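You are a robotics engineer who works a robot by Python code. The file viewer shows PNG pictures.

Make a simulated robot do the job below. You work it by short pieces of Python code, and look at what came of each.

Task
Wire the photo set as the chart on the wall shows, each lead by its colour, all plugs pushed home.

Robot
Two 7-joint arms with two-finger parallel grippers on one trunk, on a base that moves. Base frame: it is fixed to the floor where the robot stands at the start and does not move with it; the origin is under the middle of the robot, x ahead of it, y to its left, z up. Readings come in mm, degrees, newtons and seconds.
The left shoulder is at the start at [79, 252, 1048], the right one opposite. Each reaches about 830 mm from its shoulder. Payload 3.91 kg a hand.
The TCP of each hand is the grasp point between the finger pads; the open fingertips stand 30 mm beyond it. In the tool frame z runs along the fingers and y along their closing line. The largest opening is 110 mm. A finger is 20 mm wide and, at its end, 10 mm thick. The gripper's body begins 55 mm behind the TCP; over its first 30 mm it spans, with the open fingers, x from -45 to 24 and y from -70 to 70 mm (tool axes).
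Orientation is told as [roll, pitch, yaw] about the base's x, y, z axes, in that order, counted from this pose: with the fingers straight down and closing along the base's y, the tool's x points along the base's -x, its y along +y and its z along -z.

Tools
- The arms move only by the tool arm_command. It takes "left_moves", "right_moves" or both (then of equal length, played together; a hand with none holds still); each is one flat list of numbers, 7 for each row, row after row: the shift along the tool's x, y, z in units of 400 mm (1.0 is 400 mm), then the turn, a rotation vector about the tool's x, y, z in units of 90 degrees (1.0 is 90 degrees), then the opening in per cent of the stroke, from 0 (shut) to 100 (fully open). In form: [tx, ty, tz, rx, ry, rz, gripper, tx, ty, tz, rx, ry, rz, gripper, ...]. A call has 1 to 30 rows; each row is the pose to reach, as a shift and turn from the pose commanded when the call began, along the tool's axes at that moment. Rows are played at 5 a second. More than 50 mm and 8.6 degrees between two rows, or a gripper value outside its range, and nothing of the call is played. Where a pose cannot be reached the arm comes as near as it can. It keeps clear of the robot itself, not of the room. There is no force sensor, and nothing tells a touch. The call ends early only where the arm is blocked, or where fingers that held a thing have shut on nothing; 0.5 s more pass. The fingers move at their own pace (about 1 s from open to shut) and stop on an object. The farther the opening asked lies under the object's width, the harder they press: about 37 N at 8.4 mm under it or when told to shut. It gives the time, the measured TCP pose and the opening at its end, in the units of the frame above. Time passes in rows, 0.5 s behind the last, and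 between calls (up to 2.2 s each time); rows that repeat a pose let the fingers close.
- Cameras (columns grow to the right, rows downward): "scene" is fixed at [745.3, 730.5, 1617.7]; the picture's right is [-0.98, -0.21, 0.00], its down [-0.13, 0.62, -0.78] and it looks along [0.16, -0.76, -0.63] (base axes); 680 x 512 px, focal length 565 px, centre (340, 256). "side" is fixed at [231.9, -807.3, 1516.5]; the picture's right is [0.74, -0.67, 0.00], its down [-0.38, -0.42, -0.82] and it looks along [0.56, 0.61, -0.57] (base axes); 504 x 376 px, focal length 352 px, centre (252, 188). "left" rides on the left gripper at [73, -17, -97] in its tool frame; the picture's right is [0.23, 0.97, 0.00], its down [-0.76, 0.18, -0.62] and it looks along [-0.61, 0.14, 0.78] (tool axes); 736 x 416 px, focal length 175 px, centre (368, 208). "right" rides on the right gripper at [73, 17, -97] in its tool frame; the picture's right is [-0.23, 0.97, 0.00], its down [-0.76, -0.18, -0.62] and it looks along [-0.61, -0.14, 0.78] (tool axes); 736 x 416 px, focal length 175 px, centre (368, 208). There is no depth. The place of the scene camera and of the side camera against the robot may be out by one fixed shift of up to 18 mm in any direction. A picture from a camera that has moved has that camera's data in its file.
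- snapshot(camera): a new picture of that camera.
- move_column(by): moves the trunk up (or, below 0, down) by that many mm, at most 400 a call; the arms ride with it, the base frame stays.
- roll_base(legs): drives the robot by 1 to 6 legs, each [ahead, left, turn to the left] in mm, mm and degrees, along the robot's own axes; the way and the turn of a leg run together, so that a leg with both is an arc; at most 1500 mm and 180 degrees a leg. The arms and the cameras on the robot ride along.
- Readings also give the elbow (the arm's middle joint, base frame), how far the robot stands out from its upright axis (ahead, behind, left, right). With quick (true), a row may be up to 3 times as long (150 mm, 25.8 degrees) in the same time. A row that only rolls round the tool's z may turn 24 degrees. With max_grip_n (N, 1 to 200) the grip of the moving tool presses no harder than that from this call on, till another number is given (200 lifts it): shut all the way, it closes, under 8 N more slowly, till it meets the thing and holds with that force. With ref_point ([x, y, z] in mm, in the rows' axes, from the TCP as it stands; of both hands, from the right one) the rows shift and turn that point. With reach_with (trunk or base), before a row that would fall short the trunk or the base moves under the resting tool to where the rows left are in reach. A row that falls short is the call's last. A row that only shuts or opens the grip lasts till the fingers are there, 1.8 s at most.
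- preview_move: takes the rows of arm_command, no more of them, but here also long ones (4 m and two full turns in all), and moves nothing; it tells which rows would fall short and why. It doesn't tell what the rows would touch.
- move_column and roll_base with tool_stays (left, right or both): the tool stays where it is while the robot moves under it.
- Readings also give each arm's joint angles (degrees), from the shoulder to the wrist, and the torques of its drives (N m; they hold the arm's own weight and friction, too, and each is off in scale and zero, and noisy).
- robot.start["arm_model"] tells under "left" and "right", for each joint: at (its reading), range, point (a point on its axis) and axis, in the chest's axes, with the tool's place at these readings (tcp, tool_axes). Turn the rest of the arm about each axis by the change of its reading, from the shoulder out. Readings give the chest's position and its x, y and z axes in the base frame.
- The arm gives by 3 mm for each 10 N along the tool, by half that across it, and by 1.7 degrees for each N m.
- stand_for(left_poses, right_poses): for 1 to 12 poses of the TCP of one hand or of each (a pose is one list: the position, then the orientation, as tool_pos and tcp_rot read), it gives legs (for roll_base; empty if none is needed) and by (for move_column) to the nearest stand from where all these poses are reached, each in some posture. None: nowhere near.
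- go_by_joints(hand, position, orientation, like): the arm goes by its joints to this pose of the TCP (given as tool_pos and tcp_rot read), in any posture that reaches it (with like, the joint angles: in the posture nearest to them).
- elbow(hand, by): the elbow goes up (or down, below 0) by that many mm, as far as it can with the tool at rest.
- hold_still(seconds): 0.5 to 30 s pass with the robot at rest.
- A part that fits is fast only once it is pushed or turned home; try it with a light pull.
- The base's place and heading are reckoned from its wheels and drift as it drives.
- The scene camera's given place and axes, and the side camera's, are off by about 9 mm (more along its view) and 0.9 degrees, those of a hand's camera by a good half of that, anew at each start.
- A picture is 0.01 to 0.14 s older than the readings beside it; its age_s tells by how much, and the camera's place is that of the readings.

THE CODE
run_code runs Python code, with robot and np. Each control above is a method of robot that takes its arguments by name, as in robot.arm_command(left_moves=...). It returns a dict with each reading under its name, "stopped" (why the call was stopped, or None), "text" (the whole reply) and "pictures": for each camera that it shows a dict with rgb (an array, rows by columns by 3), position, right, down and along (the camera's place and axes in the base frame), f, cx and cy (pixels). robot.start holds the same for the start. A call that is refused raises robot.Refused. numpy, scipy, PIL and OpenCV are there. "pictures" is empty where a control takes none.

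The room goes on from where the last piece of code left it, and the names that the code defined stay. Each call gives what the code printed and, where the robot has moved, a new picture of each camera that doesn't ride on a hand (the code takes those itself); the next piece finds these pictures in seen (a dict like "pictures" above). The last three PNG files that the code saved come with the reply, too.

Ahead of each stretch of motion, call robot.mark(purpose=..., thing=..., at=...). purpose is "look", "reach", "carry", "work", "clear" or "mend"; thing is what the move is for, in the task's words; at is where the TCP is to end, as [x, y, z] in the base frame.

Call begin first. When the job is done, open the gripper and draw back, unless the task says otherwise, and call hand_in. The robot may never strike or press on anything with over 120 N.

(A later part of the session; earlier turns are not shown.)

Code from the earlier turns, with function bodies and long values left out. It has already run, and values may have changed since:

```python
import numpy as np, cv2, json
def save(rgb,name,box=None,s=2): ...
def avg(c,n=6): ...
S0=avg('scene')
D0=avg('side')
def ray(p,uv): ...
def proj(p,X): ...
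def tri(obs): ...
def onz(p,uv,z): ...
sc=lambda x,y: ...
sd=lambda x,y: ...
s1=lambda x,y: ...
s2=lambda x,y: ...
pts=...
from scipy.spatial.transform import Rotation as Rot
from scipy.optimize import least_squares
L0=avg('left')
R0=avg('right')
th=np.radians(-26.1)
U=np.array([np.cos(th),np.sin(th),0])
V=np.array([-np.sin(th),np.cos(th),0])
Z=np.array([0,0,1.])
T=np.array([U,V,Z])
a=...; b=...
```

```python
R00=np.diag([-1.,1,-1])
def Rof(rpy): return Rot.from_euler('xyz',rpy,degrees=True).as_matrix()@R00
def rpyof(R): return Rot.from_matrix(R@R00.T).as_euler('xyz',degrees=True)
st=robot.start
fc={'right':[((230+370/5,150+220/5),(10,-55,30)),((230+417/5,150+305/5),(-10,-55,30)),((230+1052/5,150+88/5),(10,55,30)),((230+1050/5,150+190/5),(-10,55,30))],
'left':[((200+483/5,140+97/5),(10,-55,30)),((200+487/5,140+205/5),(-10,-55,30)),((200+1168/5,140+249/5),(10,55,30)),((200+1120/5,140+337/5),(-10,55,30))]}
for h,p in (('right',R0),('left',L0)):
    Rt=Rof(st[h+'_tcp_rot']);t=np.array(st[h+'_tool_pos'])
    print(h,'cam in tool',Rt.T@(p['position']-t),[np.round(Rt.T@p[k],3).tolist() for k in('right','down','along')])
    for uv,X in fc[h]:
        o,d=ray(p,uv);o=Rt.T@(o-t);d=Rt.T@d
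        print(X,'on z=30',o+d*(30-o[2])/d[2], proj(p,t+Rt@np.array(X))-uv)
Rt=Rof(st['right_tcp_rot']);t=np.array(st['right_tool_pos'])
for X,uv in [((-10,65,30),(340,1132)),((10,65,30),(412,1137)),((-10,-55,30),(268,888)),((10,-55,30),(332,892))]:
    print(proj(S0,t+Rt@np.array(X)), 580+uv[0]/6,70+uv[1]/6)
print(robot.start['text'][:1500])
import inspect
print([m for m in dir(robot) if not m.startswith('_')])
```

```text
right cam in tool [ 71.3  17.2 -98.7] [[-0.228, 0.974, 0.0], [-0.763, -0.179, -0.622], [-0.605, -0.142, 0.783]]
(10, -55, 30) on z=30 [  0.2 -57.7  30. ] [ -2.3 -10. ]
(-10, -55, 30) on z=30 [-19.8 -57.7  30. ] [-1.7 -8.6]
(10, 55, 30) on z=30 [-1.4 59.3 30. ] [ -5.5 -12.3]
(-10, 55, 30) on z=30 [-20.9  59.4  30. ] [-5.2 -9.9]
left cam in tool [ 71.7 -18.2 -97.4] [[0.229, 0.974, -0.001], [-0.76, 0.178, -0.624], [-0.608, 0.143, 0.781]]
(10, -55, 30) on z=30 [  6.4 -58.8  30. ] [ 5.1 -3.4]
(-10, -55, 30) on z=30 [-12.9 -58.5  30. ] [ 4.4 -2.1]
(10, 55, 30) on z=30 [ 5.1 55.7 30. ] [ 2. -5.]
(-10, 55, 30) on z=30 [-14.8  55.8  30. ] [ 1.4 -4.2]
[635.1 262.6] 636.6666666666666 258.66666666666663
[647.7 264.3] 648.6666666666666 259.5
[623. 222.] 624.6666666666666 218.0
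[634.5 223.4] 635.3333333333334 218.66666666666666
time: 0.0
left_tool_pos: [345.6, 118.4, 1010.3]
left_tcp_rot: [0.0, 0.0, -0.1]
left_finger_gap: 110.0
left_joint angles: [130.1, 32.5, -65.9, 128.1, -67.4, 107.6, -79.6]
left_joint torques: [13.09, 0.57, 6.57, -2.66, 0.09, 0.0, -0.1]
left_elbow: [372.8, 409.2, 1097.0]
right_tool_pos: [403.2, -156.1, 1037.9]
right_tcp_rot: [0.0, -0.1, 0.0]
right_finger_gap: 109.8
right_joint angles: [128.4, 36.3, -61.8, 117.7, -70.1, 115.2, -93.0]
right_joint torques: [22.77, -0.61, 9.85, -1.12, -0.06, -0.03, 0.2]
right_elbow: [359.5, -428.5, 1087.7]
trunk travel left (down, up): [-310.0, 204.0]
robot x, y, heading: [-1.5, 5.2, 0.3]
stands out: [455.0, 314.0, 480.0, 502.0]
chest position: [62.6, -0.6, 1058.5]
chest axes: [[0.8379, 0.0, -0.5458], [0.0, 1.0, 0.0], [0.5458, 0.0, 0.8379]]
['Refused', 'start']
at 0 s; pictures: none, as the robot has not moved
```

```python
AM=st['arm_model']
def rotm(a,q):
    a=np.asarray(a);K=np.array([[0,-a[2],a[1]],[a[2],0,-a[0]],[-a[1],a[0],0]]);return np.eye(3)+np.sin(q)*K+(1-np.cos(q))*K@K
AMn={h:{k:np.array(v,float) for k,v in AM[h].items()} for h in AM}
def fk(h,q):
    m=AMn[h];R=np.eye(3);t=np.zeros(3);ps=[];ax=[]
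    for i in range(7):
        p=m['point'][i];a=m['axis'][i]/np.linalg.norm(m['axis'][i])
        ps.append(R@p+t);ax.append(R@a)
        Ri=rotm(a,np.radians(q[i]-m['at'][i]));t=R@(p-Ri@p)+t;R=R@Ri
    return R@m['tcp']+t,R@m['tool_axes'].T,np.array(ps),np.array(ax)
C0=np.array(st['chest axes']).T
print(C0@fk('left',AMn['left']['at'])[1])
def ik(h,p,R,q0,marg=5,it=80):
    lo=AMn[h]['range'][:,0]+marg;hi=AMn[h]['range'][:,1]-marg;q=np.clip(np.array(q0,float),lo,hi);mid=(lo+hi)/2
    for k in range(it):
        t,Rr,ps,ax=fk(h,q)
        e=np.r_[(p-t)/200,Rot.from_matrix(R@Rr.T).as_rotvec()]
        if np.linalg.norm(e)<1e-3 and k>8:break
        J=np.r_[np.cross(ax,t-ps).T/200,ax.T];w=np.ones(7)
        for _ in range(3):
            Jw=J*w;Ji=Jw.T@np.linalg.inv(Jw@Jw.T+1e-3*np.eye(6))
            g=-0.1*((q-mid)/((hi-lo)/2))**5*w*(k<it/2)
            dq=np.degrees(Ji@e+g-Ji@Jw@g)
            bad=((q>=hi)&(dq>0))|((q<=lo)&(dq<0))
            if not bad.any():break
            w[bad]=0
        dq*=min(1,15/max(np.abs(dq).max(),1e-9));q=np.clip(q+dq,lo,hi)
    return q,np.linalg.norm(e)
def Rtool(yaw,tilt):  # in table frame; yaw = way the plug points, 0 = into the sockets
    a=np.array([np.cos(np.radians(yaw)),np.sin(np.radians(yaw)),0]);t=np.radians(tilt)
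    z=a*np.sin(t)-Z*np.cos(t);x=a*np.cos(t)+Z*np.sin(t);return np.array([x,np.cross(z,x),z]).T
rng=np.random.default_rng(0)
def best(h,pT,RT,stand,n=6,dz=0):
    Rb=rotm(Z,np.radians(stand[2]));cp=np.array([stand[0],stand[1],0])+Rb@np.array([62.6,0,1058.5+dz]);C=Rb@C0
    p=C.T@(pT-cp);R=C.T@RT;out=[]
    r=AMn[h]['range']
    for i in range(n):
        q0=AMn[h]['at']+(rng.normal(0,40,7) if i else 0)
        q,e=ik(h,p,R,q0)
        if e<5e-3: out.append((np.min(np.minimum(q-r[:,0],r[:,1]-q)),q,cp+C@fk(h,q)[2][3]))
    return max(out,key=lambda x:x[0]) if out else None
tg={'blueL':(925,270,817,90),'blueR':(927,-240,817,-90),'yelL':(773,585,817,90),'yelR':(846,76,817,-90),'grL':(694,642,817,90),'grR':(694,131,817,-90),'redL':(629,575,817,90),'redR':(636,64,817,-90),
'input':(995,90,858,0),'video':(995,276,858,0),'csync':(995,347,858,0),'fill':(995,467,858,0),'dsync':(995,568,858,0),'A':(995,700,858,0),'key':(995,799,858,0)}
for k,g in tg.items():
    R=Rtool(g[3],42);p=np.array(g[:3])-26*R[:,2]
    for h in('left','right'):
        b=best(h,p,R,(270,400,0))
        print(k,h,None if b is None else (round(b[0]),b[1].round(),b[2].round()))
```

```text
[[-1.  0.  0.]
 [ 0.  1. -0.]
 [-0. -0. -1.]]
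blueL left None
blueL right (50, array([117.,  32., -92.,  62., -52.,  65., -71.]), array([ 646.,   -2., 1016.]))
blueR left None
blueR right (31, array([106.,  10.,  53.,  33.,  98.,  71.,  59.]), array([663.,  65., 969.]))
yelL left None
yelL right (28, array([109.,   5., -83.,  83., -94.,  53., -17.]), array([674., 148., 968.]))
yelR left None
yelR right None
grL left None
grL right (21, array([ 105.,   -2.,  -84.,   90., -108.,   55.,    0.]), array([666., 191., 950.]))
grR left (16, array([ 107.,   -7.,  -85.,   84., -106.,   53.,   -0.]), array([664., 582., 960.]))
grR right None
redL left (7, array([ 134.,   15., -114.,  122.,  -81.,  108., -165.]), array([ 674.,  711., 1099.]))
redL right (31, array([ 103.,    9.,  -85.,  113., -117.,   59.,   14.]), array([663., 127., 935.]))
redR left None
redR right None
input left None
input right (33, array([ 103.,   46.,  -65.,   87., -131.,   67.,   41.]), array([591., -71., 973.]))
video left None
video right (23, array([ 107.,   23.,  -70.,   83., -141.,   77.,   56.]), array([656.,  42., 968.]))
csync left (20, array([ 115.,   -3.,  -82.,   59., -139.,   74.,   66.]), array([ 677.,  602., 1008.]))
csync right (25, array([ 113.,   14.,  -79.,   77., -139.,   76.,   64.]), array([675.,  94., 993.]))
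fill left (27, array([ 139.,   12., -120.,   78., -113.,   52.,   81.]), array([ 672.,  696., 1123.]))
fill right (17, array([ 118.,   -6.,  -87.,   55., -134.,   71.,   68.]), array([ 676.,  212., 1020.]))
dsync left (38, array([ 125.,   31.,  -98.,   86., -126.,   62.,   67.]), array([ 649.,  800., 1053.]))
dsync right None
A left (39, array([ 116.,   47.,  -85.,   88., -125.,   59.,   49.]), array([ 596.,  875., 1022.]))
A right None
key left (44, array([ 108.,   54.,  -71.,   82., -120.,   57.,   31.]), array([561., 906., 999.]))
key right None
at 0 s; pictures: none, as the robot has not moved
```

```python
import time
t0=time.time()
QN=np.array([112,25,-82,85,-115,60,20.])
def quick(h,pT,RT,stand,dz=0,q0=None):
    Rb=rotm(Z,np.radians(stand[2]));cp=np.array([stand[0],stand[1],0])+Rb@np.array([62.6,0,1058.5+dz]);C=Rb@C0
    q,e=ik(h,C.T@(pT-cp),C.T@RT,QN if q0 is None else q0,it=40);r=AMn[h]['range']
    return (np.min(np.minimum(q-r[:,0],r[:,1]-q)) if e<5e-3 else -1),q,cp+C@fk(h,q)[2][3]
dvs=range(-450,451,75)
for su in (270,330):
  print('stand u',su,'right arm; dv=',list(dvs))
  for (u,z,yaw) in [(995,858,0),(925,817,90),(845,817,90),(773,817,90),(694,817,90),(630,817,90),(700,817,115),(800,817,115)]:
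    row=[]
    for dv in dvs:
        R=Rtool(yaw,43);p=np.array([u,dv,z])-26*R[:,2]
        m,q,el=quick('right',p,R,(su,0,0));row.append('%3d'%m)
    print((u,z,yaw),' '.join(row))
print(time.time()-t0)
save(D0['rgb'],'side.png',s=3)
```

```text
stand u 270 right arm; dv= [-450, -375, -300, -225, -150, -75, 0, 75, 150, 225, 300, 375, 450]
(995, 858, 0)  50  42  36  31  29  28  28  15  -1  -1  -1  -1  -1
(925, 817, 90)  -1  17  28  35  40  44  39  28  13  -1  -1  -1  -1
(845, 817, 90)  20  29  37  43  48  52  50  40  28  14  -1  -1  -1
(773, 817, 90)  27  37  44  41  37  37  40  46  34  21   6  -1  -1
(694, 817, 90)  35  40  30  23  20  19  22  29  37  24  11  -1  -1
(630, 817, 90)  39  29  19  11   7   7  10  17  26  23  11  -1  -1
(700, 817, 115)  14  22  30  36  34  35  38  44  32  19   5  -1  -1
(800, 817, 115)   5  13  20  27  32  36  40  35  23   8  -1  -1  -1
stand u 330 right arm; dv= [-450, -375, -300, -225, -150, -75, 0, 75, 150, 225, 300, 375, 450]
(995, 858, 0)  47  39  33  29  26  25  25  21   6  -1  -1  -1  -1
(925, 817, 90)  17  27  35  41  46  50  48  37  25  10  -1  -1  -1
(845, 817, 90)  26  35  43  43  40  40  43  45  33  20   5  -1  -1
(773, 817, 90)  33  42  34  27  24  23  26  32  36  23  10  -1  -1
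(694, 817, 90)  39  29  19  12   8   7  11  17  27  24  11  -1  -1
(630, 817, 90)  33  20   9  -1  -1  -1  -1   7  17  21   9  -1  -1
(700, 817, 115)  19  28  30  24  21  21  25  32  34  21   8  -1  -1
(800, 817, 115)  10  19  26  32  38  42  45  41  29  16  -1  -1  -1
0.8799319267272949
at 0 s; pictures: side.png
```

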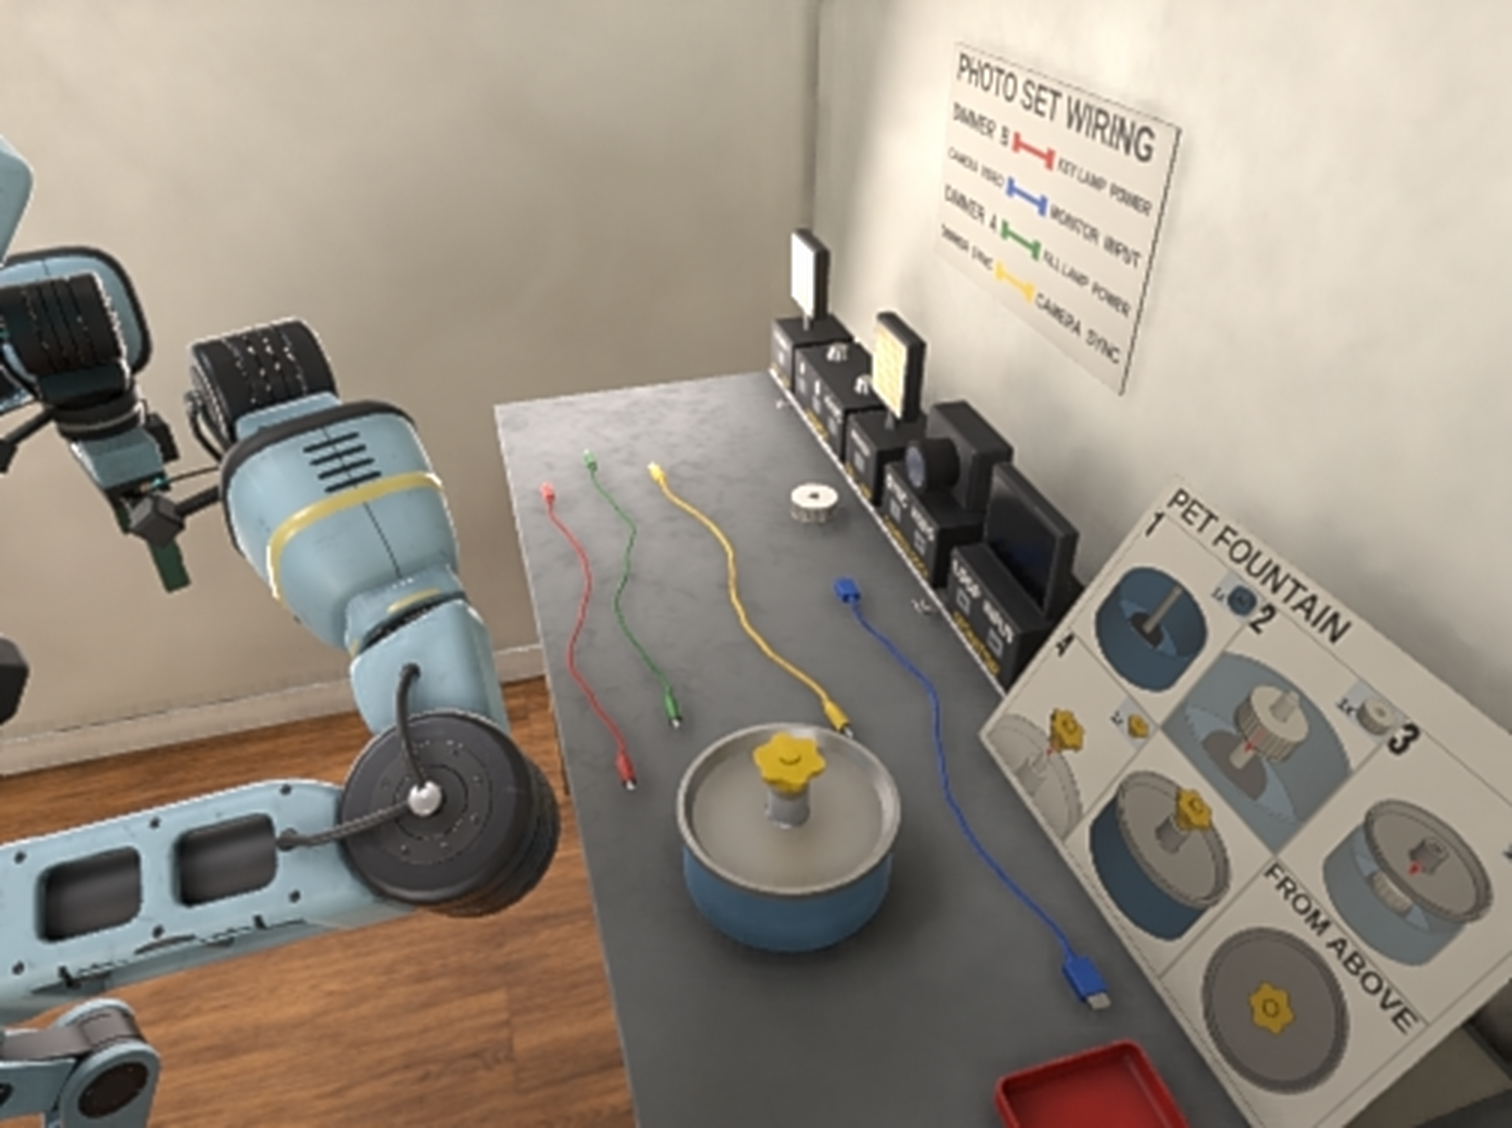

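```python
def segd(a,b,p):
    t=np.clip((p-a)@(b-a)/((b-a)@(b-a)),0,1);return np.linalg.norm(a+t*(b-a)-p)
fl=np.array([747,-77,935.])
for dz in (0,60,120):
  for stand,h,ks in [((290,260,0),'left',['yelR','csync']),((290,260,0),'right',['blueL','video']),((330,-100,0),'left',['blueR','input']),((280,690,0),'right',['yelL','dsync','grL','A']),((280,280,0),'left',['grR','fill','redR','dsync']),((270,790,0),'right',['redL','key'])]:
    for k in ks:
        g=tg[k];R=Rtool(g[3],43);p=np.array(g[:3])-26*R[:,2]
        m,q,el=quick(h,p,R,stand,dz);w=p-190*R[:,2]
        print(dz,k,round(m),q.round(),el.round(),'flower',round(segd(el,w,fl)))
# rectified top view
def topview(p,z=817,s=2,u0=560,u1=1060,v0=-320,v1=880):
    vv,uu=np.meshgrid(v1-(np.arange(int((v1-v0)*s))+.5)/s,u1-(np.arange(int((u1-u0)*s))+.5)/s)
    X=np.stack([uu,vv,np.full_like(uu,z)],-1)@T
    q=(proj(p,X)-0.5).astype(np.float32)
    return cv2.remap(np.asarray(p['rgb']).astype(np.float32),q[...,0],q[...,1],cv2.INTER_CUBIC).clip(0,255)
save(np.vstack([topview(S0,s=1.4),topview(D0,s=1.4)]),'top.png',s=1)
```

```text
0 yelR 24 [108.   1. -80.  69. -88.  55. -30.] [692. 491. 965.] flower 319
0 csync 27 [ 116.   22.  -85.   87. -137.   74.   69.] [ 686.  610. 1009.] flower 443
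0 blueL 41 [107.  18. -73.  65. -76.  65. -53.] [684. -70. 966.] flower 55
0 video 27 [ 118.    6.  -87.   73. -137.   75.   73.] [ 702.    4. 1017.] flower 123
0 blueR 27 [108.   4. -77.  63. -83.  58. -40.] [733. 148. 966.] flower 135
0 input 28 [ 113.   41.  -82.  104. -136.   74.   67.] [ 677.  347. 1003.] flower 211
0 yelL 35 [102.  51. -76. 109. -76.  57. -41.] [579. 198. 972.] flower 324
0 dsync 28 [ 115.   26.  -84.   87. -136.   72.   66.] [ 668.  317. 1008.] flower 408
0 grL 18 [103.  49. -81. 126. -91.  51. -19.] [586. 206. 969.] flower 327
0 A 28 [ 118.    6.  -87.   71. -136.   74.   71.] [ 692.  433. 1017.] flower 520
0 grR 36 [ 106.   14.  -85.  108. -107.   53.    2.] [675. 586. 953.] flower 361
0 fill 30 [ 114.   35.  -82.   90. -134.   69.   61.] [ 645.  700. 1005.] flower 559
0 redR 25 [ 106.    2.  -88.  107. -117.   54.   17.] [679. 516. 951.] flower 312
0 dsync 35 [ 112.   47.  -79.   91. -129.   62.   50.] [ 603.  756. 1005.] flower 658
0 redL 11 [ 97.  83. -78. 133. -68.  51. -53.] [ 414.  211. 1023.] flower 447
0 key 28 [ 118.    5.  -87.   68. -136.   72.   70.] [ 682.  538. 1018.] flower 624
60 yelR 23 [103.   0. -82.  65. -89.  51. -35.] [683. 485. 995.] flower 319
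60 csync 22 [ 110.   22.  -87.   85. -142.   70.   71.] [ 682.  607. 1037.] flower 443
60 blueL 40 [102.  17. -75.  61. -76.  61. -58.] [677. -60. 998.] flower 81
60 video 22 [ 112.    5.  -89.   71. -142.   71.   75.] [ 697.    8. 1043.] flower 146
60 blueR 26 [103.   3. -78.  59. -83.  55. -46.] [724. 139. 997.] flower 135
60 input 21 [ 106.   40.  -83.  101. -143.   69.   69.] [ 672.  344. 1032.] flower 211
60 yelL 38 [ 97.  50. -80. 106. -79.  52. -46.] [ 575.  203. 1009.] flower 337
60 dsync 23 [ 110.   26.  -86.   85. -141.   67.   68.] [ 664.  321. 1037.] flower 419
60 grL 22 [ 98.  48. -85. 122. -96.  46. -23.] [ 580.  209. 1005.] flower 339
60 A 23 [ 112.    5.  -89.   69. -141.   69.   73.] [ 687.  438. 1044.] flower 529
60 grR 37 [ 101.   14.  -89.  104. -112.   48.   -0.] [664. 586. 982.] flower 361
60 fill 24 [ 108.   35.  -84.   88. -140.   64.   63.] [ 641.  696. 1036.] flower 559
60 redR 26 [ 100.    3.  -92.  104. -123.   50.   14.] [666. 519. 975.] flower 312
60 dsync 29 [ 106.   46.  -81.   89. -135.   57.   53.] [ 601.  752. 1039.] flower 658
60 redL 15 [ 92.  80. -84. 129. -73.  45. -58.] [ 425.  215. 1066.] flower 452
60 key 24 [ 112.    4.  -89.   66. -140.   68.   72.] [ 678.  543. 1045.] flower 634
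120 yelR 21 [ 98.  -2. -83.  58. -88.  47. -43.] [ 670.  471. 1028.] flower 319
120 csync 16 [ 104.   20.  -88.   80. -148.   65.   73.] [ 675.  598. 1065.] flower 443
120 blueL 37 [ 98.  14. -75.  53. -76.  58. -66.] [ 671.  -42. 1032.] flower 112
120 video 17 [ 106.    4.  -91.   66. -147.   66.   77.] [ 689.   17. 1071.] flower 175
120 blueR 23 [ 98.  -0. -79.  51. -82.  52. -54.] [ 713.  122. 1031.] flower 133
120 input 15 [ 100.   39.  -85.   97. -149.   64.   71.] [ 667.  336. 1061.] flower 211
120 yelL 44 [ 93.  48. -82. 100. -80.  47. -52.] [ 574.  213. 1046.] flower 355
120 dsync 17 [ 104.   24.  -87.   80. -147.   62.   70.] [ 658.  329. 1065.] flower 436
120 grL 28 [ 93.  47. -90. 116. -99.  40. -28.] [ 576.  217. 1042.] flower 357
120 A 18 [ 107.    4.  -91.   64. -146.   64.   75.] [ 679.  447. 1072.] flower 546
120 grR 37 [  96.   14.  -93.   99. -115.   42.   -4.] [ 652.  582. 1014.] flower 361
120 fill 19 [ 102.   33.  -85.   84. -145.   59.   65.] [ 637.  687. 1066.] flower 559
120 redR 26 [  94.    3.  -96.   98. -127.   45.   11.] [ 650.  518. 1004.] flower 312
120 dsync 24 [ 100.   44.  -82.   85. -140.   51.   56.] [ 600.  743. 1072.] flower 658
120 redL 21 [ 87.  76. -88. 123. -76.  39. -64.] [ 438.  222. 1104.] flower 458
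120 key 19 [ 107.    2.  -91.   61. -145.   63.   73.] [ 670.  553. 1073.] flower 650
at 0 s; pictures: top.png
```

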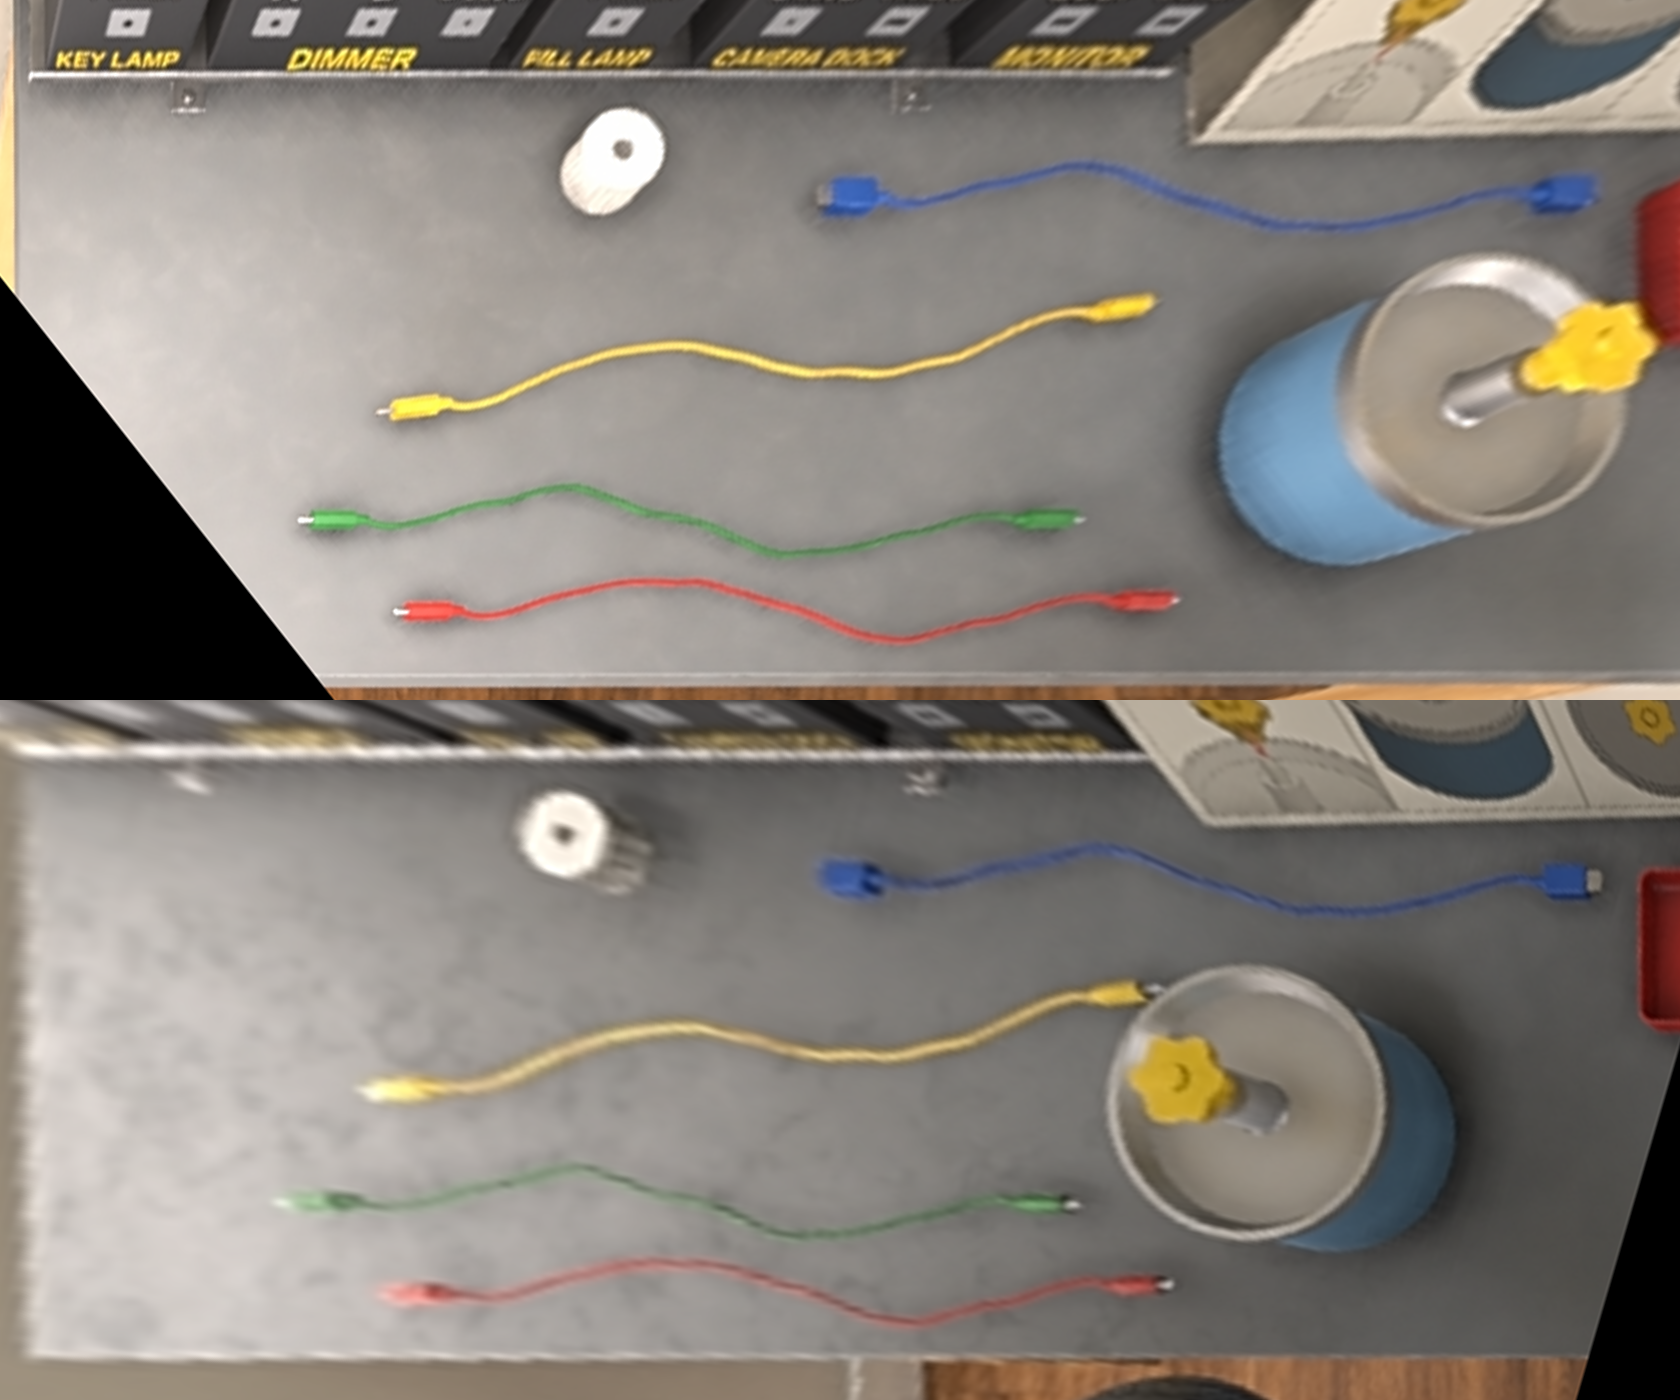

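```python
print('leg',T@onz(S0,sc(1316,978),0),T@onz(R0,(570/2,210/2),0), 'legL',T@onz(R0,(955/2,305/2),0))
print('wheel left cam',onz(L0,(777/2,44/2),60),onz(L0,(668/2,8/2),100),'scene',onz(S0,sc(1672,1130),80),'right',onz(R0,(712/2,2/2),60))
print('left wall',T@onz(D0,(150,246),0),T@onz(D0,(10,262),0))
for stand in [(320,-60,0),(320,-30,0),(310,0,-10),(290,20,-15)]:
  for k,yaw in [('yelR',-82),('csync',0),('blueR',-80),('input',0)]:
    g=tg[k];R=Rtool(yaw,43);p=np.array(g[:3])-26*R[:,2]
    m,q,el=quick('left',p,R,stand,0);w=p-190*R[:,2]
    print(stand,k,round(m),q.round(),el.round(),'flower',round(segd(el,w,fl)))
```

```text
leg [ 602.7 -394.6    0. ] [ 619.7 -400.8    0. ] legL [619.7 827.3   0. ]
wheel left cam [107.7 149.6  60. ] [115.9 -69.2 100. ] scene [ -25.7 -411.    80. ] right [ 111.  -136.9   60. ]
left wall [ 405.8 1061.9    0. ] [-382.6 1155.     0. ]
(320, -60, 0) yelR 38 [102.  53. -76. 106. -77.  55. -39.] [609. 442. 976.] flower 312
(320, -60, 0) csync 43 [ 109.   64.  -76.   95. -121.   55.   38.] [ 568.  478. 1011.] flower 443
(320, -60, 0) blueR 22 [109.  -1. -79.  61. -91.  52. -26.] [723. 157. 971.] flower 122
(320, -60, 0) input 27 [ 114.   34.  -83.   99. -137.   75.   69.] [ 688.  354. 1004.] flower 211
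(320, -30, 0) yelR 38 [103.  50. -76. 106. -80.  54. -34.] [625. 457. 972.] flower 312
(320, -30, 0) csync 40 [ 109.   62.  -77.   98. -124.   58.   43.] [ 580.  501. 1009.] flower 443
(320, -30, 0) blueR 16 [109.  -7. -79.  54. -90.  52. -27.] [718. 154. 975.] flower 120
(320, -30, 0) input 27 [ 114.   30.  -84.   97. -137.   77.   71.] [ 700.  361. 1005.] flower 211
(310, 0, -10) yelR 30 [102.  61. -77. 114. -83.  49. -28.] [653. 478. 986.] flower 312
(310, 0, -10) csync 38 [ 106.   75.  -76.  106. -126.   58.   50.] [ 595.  525. 1022.] flower 443
(310, 0, -10) blueR 28 [109.   5. -79.  63. -95.  51. -18.] [752. 175. 972.] flower 132
(310, 0, -10) input 26 [ 113.   40.  -83.  104. -138.   81.   76.] [ 732.  376. 1005.] flower 211
(290, 20, -15) yelR 30 [101.  65. -77. 114. -83.  48. -26.] [659. 481. 992.] flower 312
(290, 20, -15) csync 37 [ 106.   79.  -76.  107. -127.   58.   52.] [ 600.  531. 1028.] flower 443
(290, 20, -15) blueR 31 [109.   8. -78.  61. -95.  50. -18.] [750. 174. 974.] flower 132
(290, 20, -15) input 26 [ 113.   44.  -82.  103. -138.   81.   77.] [ 735.  377. 1006.] flower 211
at 0 s; pictures: none, as the robot has not moved
```

```python
last=dict(robot.start)
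def show(r,hs=('left','right')):
    global last
    last.update({k:v for k,v in r.items() if k!='pictures'})
    print('t',r.get('time'),'stopped',r['stopped'],'base',r.get('robot x, y, heading'),'chest',r.get('chest position'))
    for h in hs:
        p,R=pose(h)
        print(h,'tcpT',p,'yaw %.1f tilt %.1f roll %.1f'%(np.degrees(np.arctan2(R[0,1],-R[1,1])),np.degrees(np.arctan2(R[2,0],-R[2,2])),np.degrees(np.arcsin(R[2,1]))),'gap',last[h+'_finger_gap'],'q',last[h+'_joint angles'],'tq',last[h+'_joint torques'],'elbow',T@np.array(last[h+'_elbow']))
def pose(h,r=None):
    r=r or last
    return T@np.array(r[h+'_tool_pos']),T@Rof(r[h+'_tcp_rot'])
def leg_to(u,v,hd=0):
    x,y,a=last['robot x, y, heading'];a=np.radians(a)
    d=(np.array([u,v,0])@T)[:2]-[x,y];d=rotm(Z,-a)[:2,:2]@d
    w=th+np.radians(hd)-a
    if abs(w)>1e-3:
        M=np.array([[np.sin(w),-(1-np.cos(w))],[1-np.cos(w),np.sin(w)]])/w;d=np.linalg.solve(M,d)
    return [float(d[0]),float(d[1]),float(np.degrees(w))]
def mark(purpose,thing,pT): robot.mark(purpose=purpose,thing=thing,at=[round(float(x),1) for x in np.asarray(pT,float)@T])
lg=leg_to(330,-80);print(lg)
R=Rtool(-82,43);mark('reach','yellow lead, right plug',np.array([846,76,817])-26*R[:,2])
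r=robot.roll_base(legs=[lg]);show(r);print(r['text']);print(T@np.r_[r['robot x, y, heading'][:2],0])
SH={}
def shot(name,h,n=4):
    p=avg(h,n);p['tp'],p['tR']=pose(h);p['gap']=last[h+'_finger_gap'];p['h']=h;p['q']=last[h+'_joint angles'];SH[name]=p
    Rt=T.T@p['tR'];print(name,'cam in tool',np.round(Rt.T@(p['position']-T.T@p['tp']),2).tolist(),np.round(Rt.T@p['along'],4).tolist())
    return p
save(shot('LA','left')['rgb'],'left.png');save(shot('RA','right')['rgb'],'right.png')
```

```text
[308.3565304806221, -159.38215433395382, -26.400000000000002]
t 2.1 stopped None base [268.3, -224.1, -26.6] chest [323.6, -254.5, 1059.4]
left tcpT [ 689.3   28.  1009.4] yaw 179.3 tilt 0.2 roll 0.1 gap 110.0 q [130.1, 32.5, -66.0, 128.0, -67.3, 107.6, -79.7] tq [13.18, 0.82, 6.67, -2.4, 0.18, 0.03, -0.14] elbow [ 719.3  316.1 1096.3]
right tcpT [ 743.1 -248.1 1036.8] yaw 179.3 tilt 0.2 roll 0.1 gap 109.8 q [128.4, 36.4, -61.7, 117.7, -70.1, 115.1, -93.0] tq [23.0, -0.61, 9.82, -0.98, 0.0, -0.05, 0.2] elbow [ 693.9 -515.2 1092.8]
time: 2.1
left_tool_pos: [631.3, -278.1, 1009.4]
left_tcp_rot: [0.1, 0.2, -26.8]
left_finger_gap: 110.0
left_joint angles: [130.1, 32.5, -66.0, 128.0, -67.3, 107.6, -79.7]
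left_joint torques: [13.18, 0.82, 6.67, -2.4, 0.18, 0.03, -0.14]
left_elbow: [785.0, -32.6, 1096.3]
right_tool_pos: [558.2, -549.7, 1036.8]
right_tcp_rot: [0.1, 0.2, -26.8]
right_finger_gap: 109.8
right_joint angles: [128.4, 36.4, -61.7, 117.7, -70.1, 115.1, -93.0]
right_joint torques: [23.0, -0.61, 9.82, -0.98, 0.0, -0.05, 0.2]
right_elbow: [396.5, -768.0, 1092.8]
trunk travel left (down, up): [-310.0, 204.0]
robot x, y, heading: [268.3, -224.1, -26.6]
stands out: [458.0, 313.0, 479.0, 504.0]
chest position: [323.6, -254.5, 1059.4]
chest axes: [[0.7475, -0.3759, -0.5477], [0.45, 0.893, 0.0013], [0.4886, -0.2475, 0.8367]]
[339.5 -83.2   0. ]
LA cam in tool [72.81, -17.16, -98.08] [-0.6074, 0.1428, 0.7815]
RA cam in tool [73.62, 17.49, -97.81] [-0.6081, -0.1409, 0.7812]
at 2 s; pictures: scene, side, left.png, right.png
```

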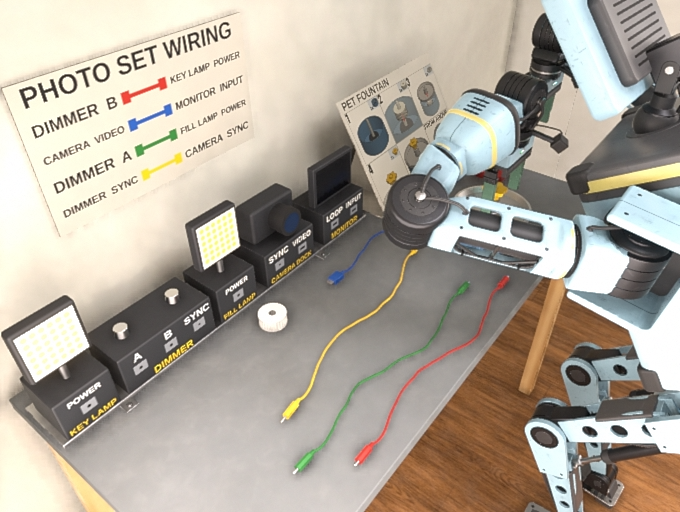

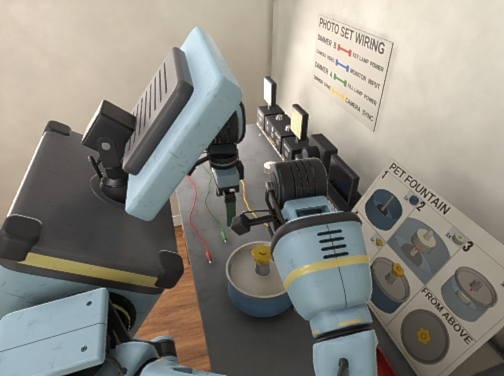

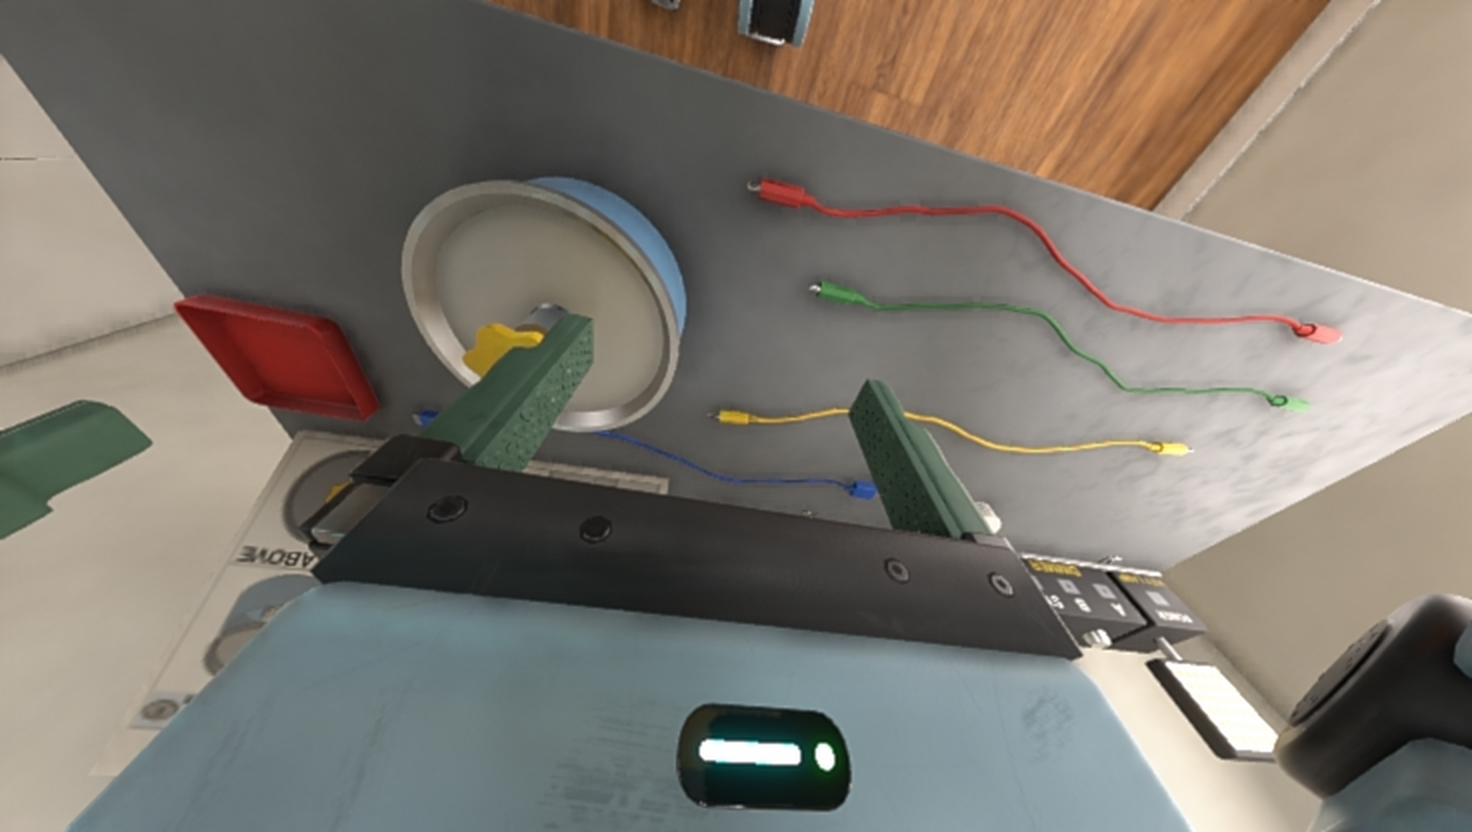

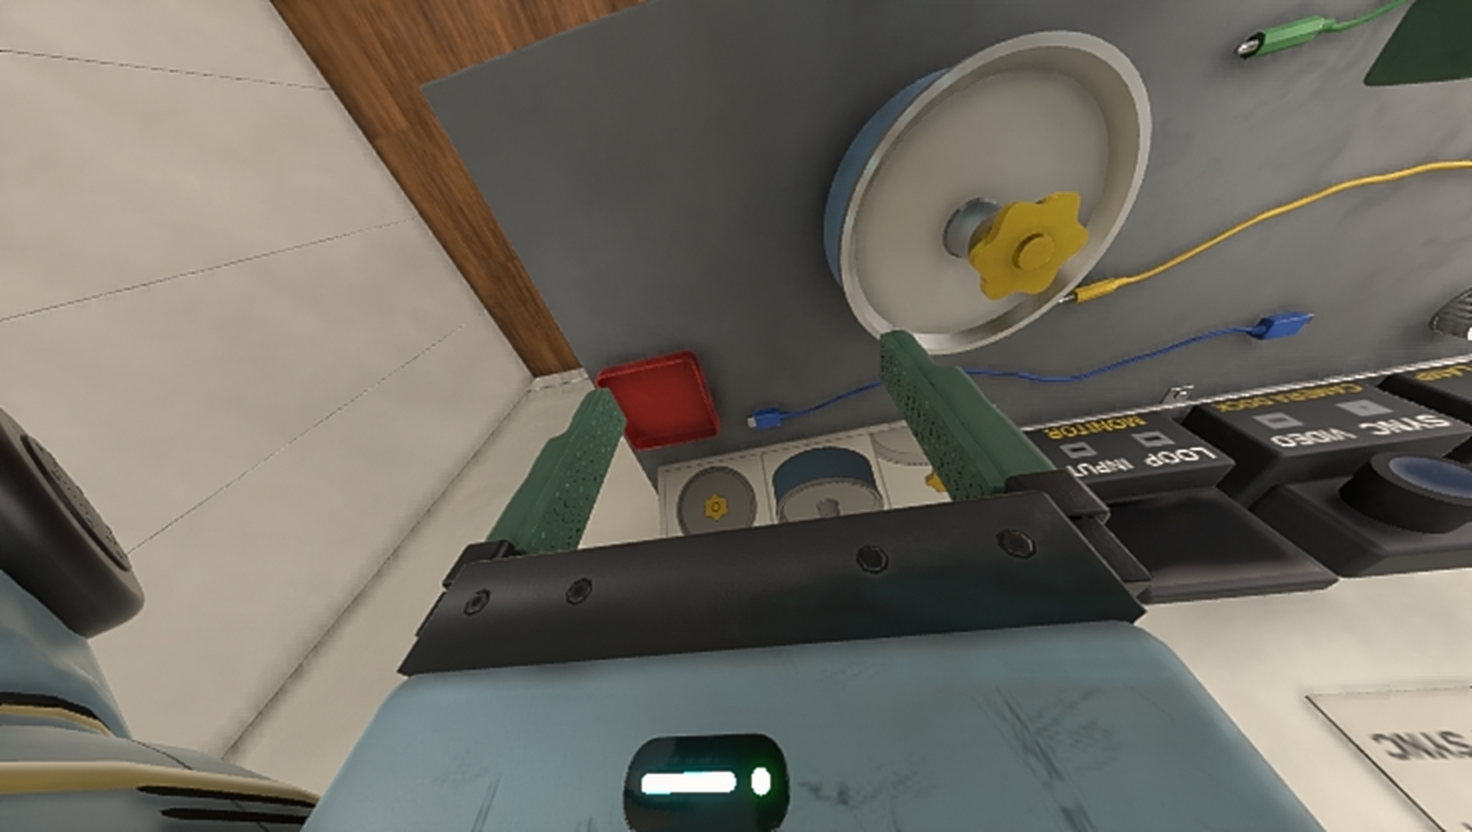

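```python
def ortho(M):
    u,s,vt=np.linalg.svd(M);return u@vt
NOM={'left':(np.array([73.,-17,-97.3]),ortho(np.array([[0.228,0.974,0],[-0.761,0.178,-0.624],[-0.608,0.142,0.781]]).T)),
     'right':(np.array([73.,17,-97.3]),ortho(np.array([[-0.228,0.974,0],[-0.761,-0.178,-0.624],[-0.608,-0.142,0.781]]).T))}
CAL={'left':np.zeros(6),'right':np.zeros(6)}
def camtool(h,c=None):
    c=CAL[h] if c is None else c
    return NOM[h][0]+c[:3],Rot.from_rotvec(np.radians(c[3:])).as_matrix()@NOM[h][1]
def mkcam(o,R,f=174.6,cx=368.,cy=208.): return dict(position=o,right=R[:,0],down=R[:,1],along=R[:,2],f=f,cx=cx,cy=cy)
def cam(name,c=None):
    p=SH[name];o,R=camtool(p['h'],c);d=mkcam(p['tp']+p['tR']@o,p['tR']@R);d['rgb']=p['rgb'];return d
for h in CAL:
    f=lambda c:np.r_[np.concatenate([proj(mkcam(*camtool(h,c)),X)-uv for uv,X in fc[h]])/0.3,c[:3]/5,c[3:]/0.5]
    s=least_squares(f,np.zeros(6));CAL[h]=s.x;print(h,np.round(s.x,2).tolist(),s.fun*0.3)
KP=np.array([-10.,0,30])
def kpose(K,yaw,tilt):
    R=Rtool(yaw,tilt);return np.asarray(K,float)-R@KP,R
def kof(h):
    p,R=pose(h);return p+R@KP,np.degrees(np.arctan2(R[0,1],-R[1,1])),np.degrees(np.arctan2(R[2,0],-R[2,2]))
from scipy.interpolate import PchipInterpolator
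GR={'left':100.,'right':100.}
def path(h,wps,grip=None,step=42,rstep=7.5,n=None,ease=True):
    # wps: (u,v,z,yaw,tilt) of the finger's low corner; smooth path from the present pose
    K,y,t=kof(h);p0,R0_=pose(h)
    y+=360*np.round((wps[0][3]-y)/360)
    W=np.array([np.r_[K,y,t]]+[np.array(w,float) for w in wps])
    E=Rot.from_matrix(R0_@Rtool(y,t).T).as_rotvec()
    d=np.maximum(np.linalg.norm(np.diff(W[:,:3],axis=0),axis=1)/step,np.linalg.norm(np.diff(W[:,3:],axis=0),axis=1)/rstep)+1e-6
    s=np.r_[0,np.cumsum(d)];f=PchipInterpolator(s/s[-1],W)
    def at(x):
        w=f(x);R=Rot.from_rotvec(E*(1-x)).as_matrix()@Rtool(w[3],w[4]);return w[:3]-R@KP,R
    xs=np.linspace(0,1,201);ps=[at(x) for x in xs]
    c=np.r_[0,np.cumsum([max(np.linalg.norm(a[0]-b[0])/step,np.degrees(Rot.from_matrix(a[1].T@b[1]).magnitude())/rstep) for a,b in zip(ps,ps[1:])])]
    if n is None: n=int(np.ceil(c[-1]))+(1 if ease else 0)
    w=np.ones(n)
    if ease and n>2: w[0]=w[-1]=.5
    fr=np.cumsum(w)/w.sum();rows=[];g0=GR[h];g1=g0 if grip is None else grip
    for k in fr:
        p,R=at(np.interp(k*c[-1],c,xs))
        rows.append(np.r_[R0_.T@(p-p0)/400,np.degrees(Rot.from_matrix(R0_.T@R).as_rotvec())/90,g0+(g1-g0)*min(1,k*1.6)])
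    return np.array(rows)
def flat(rows): return [float(x) for x in np.asarray(rows).ravel()]
def play(quiet=False,**kw):
    hs=[h for h in('left','right') if h in kw]
    a={h+'_moves':flat(kw[h]) for h in hs};a.update({k:v for k,v in kw.items() if k not in hs})
    r=robot.arm_command(**a)
    for h in hs: GR[h]=float(kw[h][-1][6])
    show(r,hs)
    for h in hs: print(' K',kof(h)[0])
    if r['stopped']: print(r['text'][:600])
    return r
def prev(**kw):
    r=robot.preview_move(**{h+'_moves':flat(v) for h,v in kw.items()});print(r['text'][:700]);return r
save(topview({**{k:(v@T if isinstance(v,np.ndarray) and v.shape==(3,) else v) for k,v in cam('LA').items()}},s=1.3),'top.png',s=1)
for k,uv in {'redR':(783/2,193/2),'grR':(838/2,292/2),'yelR':(734/2,417/2)}.items(): print(k,onz(cam('LA'),uv,817))
rows=path('left',[(838,135,915,-82,43)],grip=36);print(len(rows))
r=prev(left=rows);print(r.keys())
```

```text
left [1.09, 2.31, 4.86, 0.66, -0.5, -0.37] [ 0.3 -0.5 -0.1  0.8  0.3 -0.4 -0.5  0.3  0.1  0.1  0.3  0.4 -0.3 -0.2]
right [5.59, -1.73, 7.06, 0.16, -0.47, -0.44] [-0.1 -0.4  0.4  0.5  0.1 -0.9 -0.4  0.9  0.3 -0.1  0.4  0.1 -0.3 -0.3]
redR [639.1  49.6 817. ]
grR [694.3 113.9 817. ]
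yelR [841.2  60.2 817. ]
16
every row is in reach
dict_keys(['stopped', 'text', 'every row is in reach', 'pictures'])
at 2 s; pictures: scene, side, top.png
```

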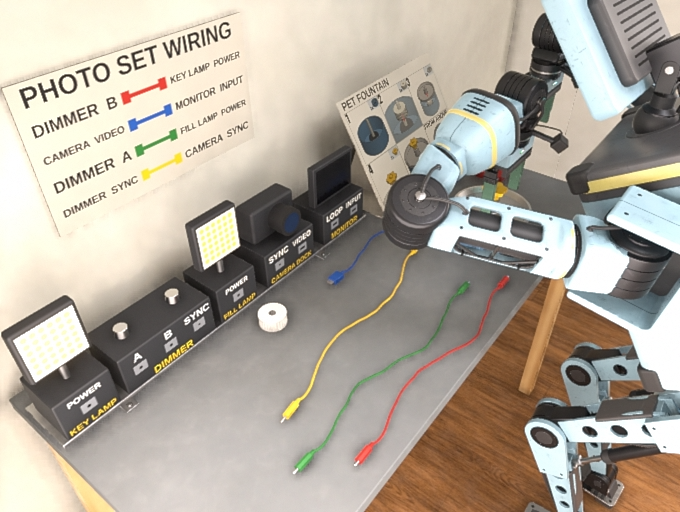

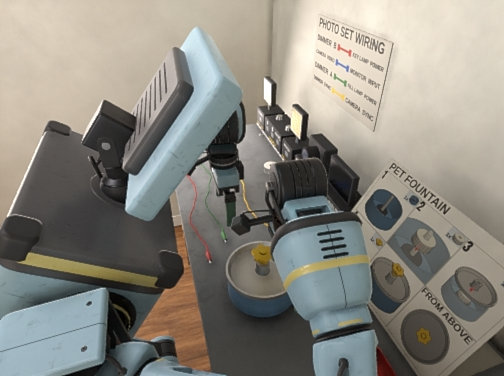

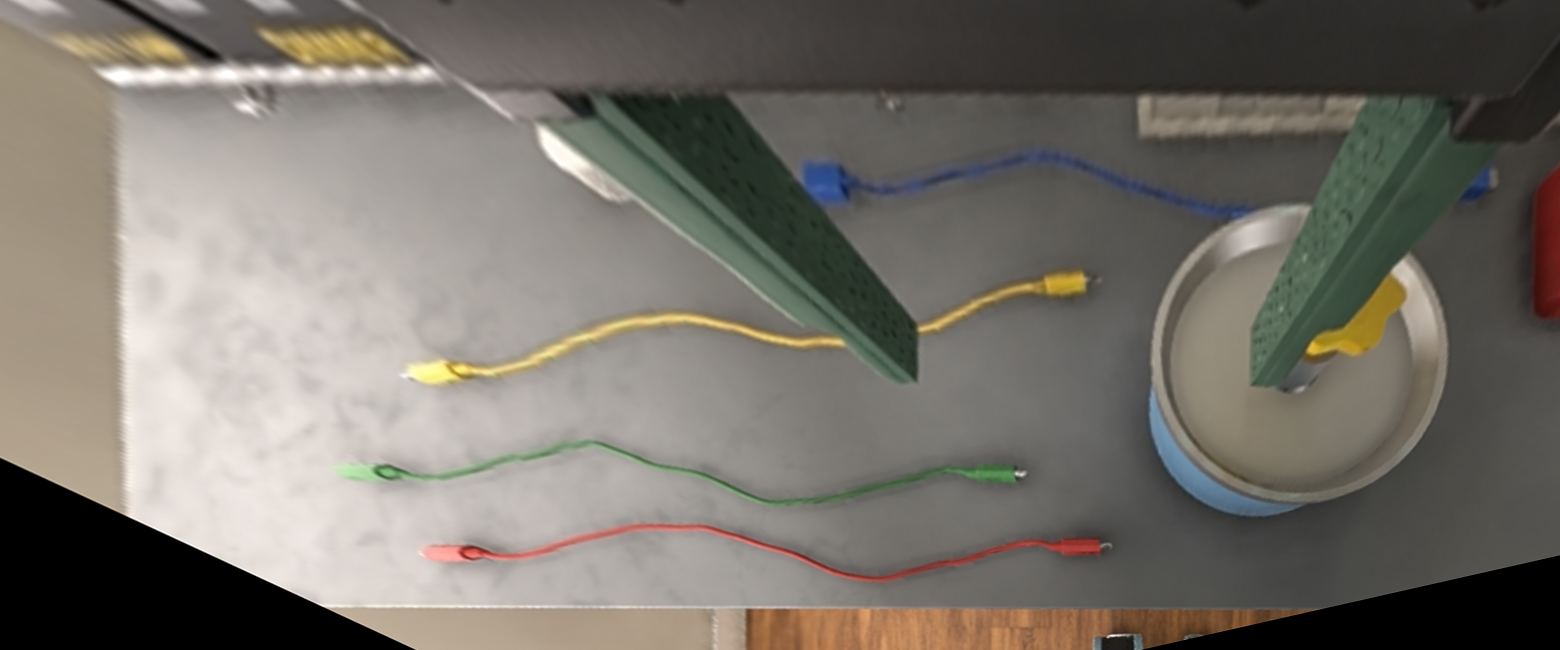

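```python
mark('reach','yellow lead, right plug',kpose((841,64,815),-83,43)[0])
rows=path('left',[(834,120,885,-83,43)],grip=36)
r=play(left=rows)
save(shot('LB','left')['rgb'],'left.png')
```

```text
t 5.7 stopped None base [268.7, -223.8, -26.7] chest [322.5, -253.6, 1061.2]
left tcpT [828.7 133.3 916.3] yaw -82.6 tilt 43.3 roll -0.1 gap 39.8 q [109.6, 67.3, -73.3, 113.2, -65.2, 62.0, -42.8] tq [12.69, 3.42, 8.39, 0.36, 0.44, -0.54, -0.12] elbow [ 575.8  462.2 1025.7]
 K [830.5 120.1 887.6]
LB cam in tool [72.09, -18.5, -95.93] [-0.607, 0.1424, 0.7818]
at 6 s; pictures: scene, side, left.png
```

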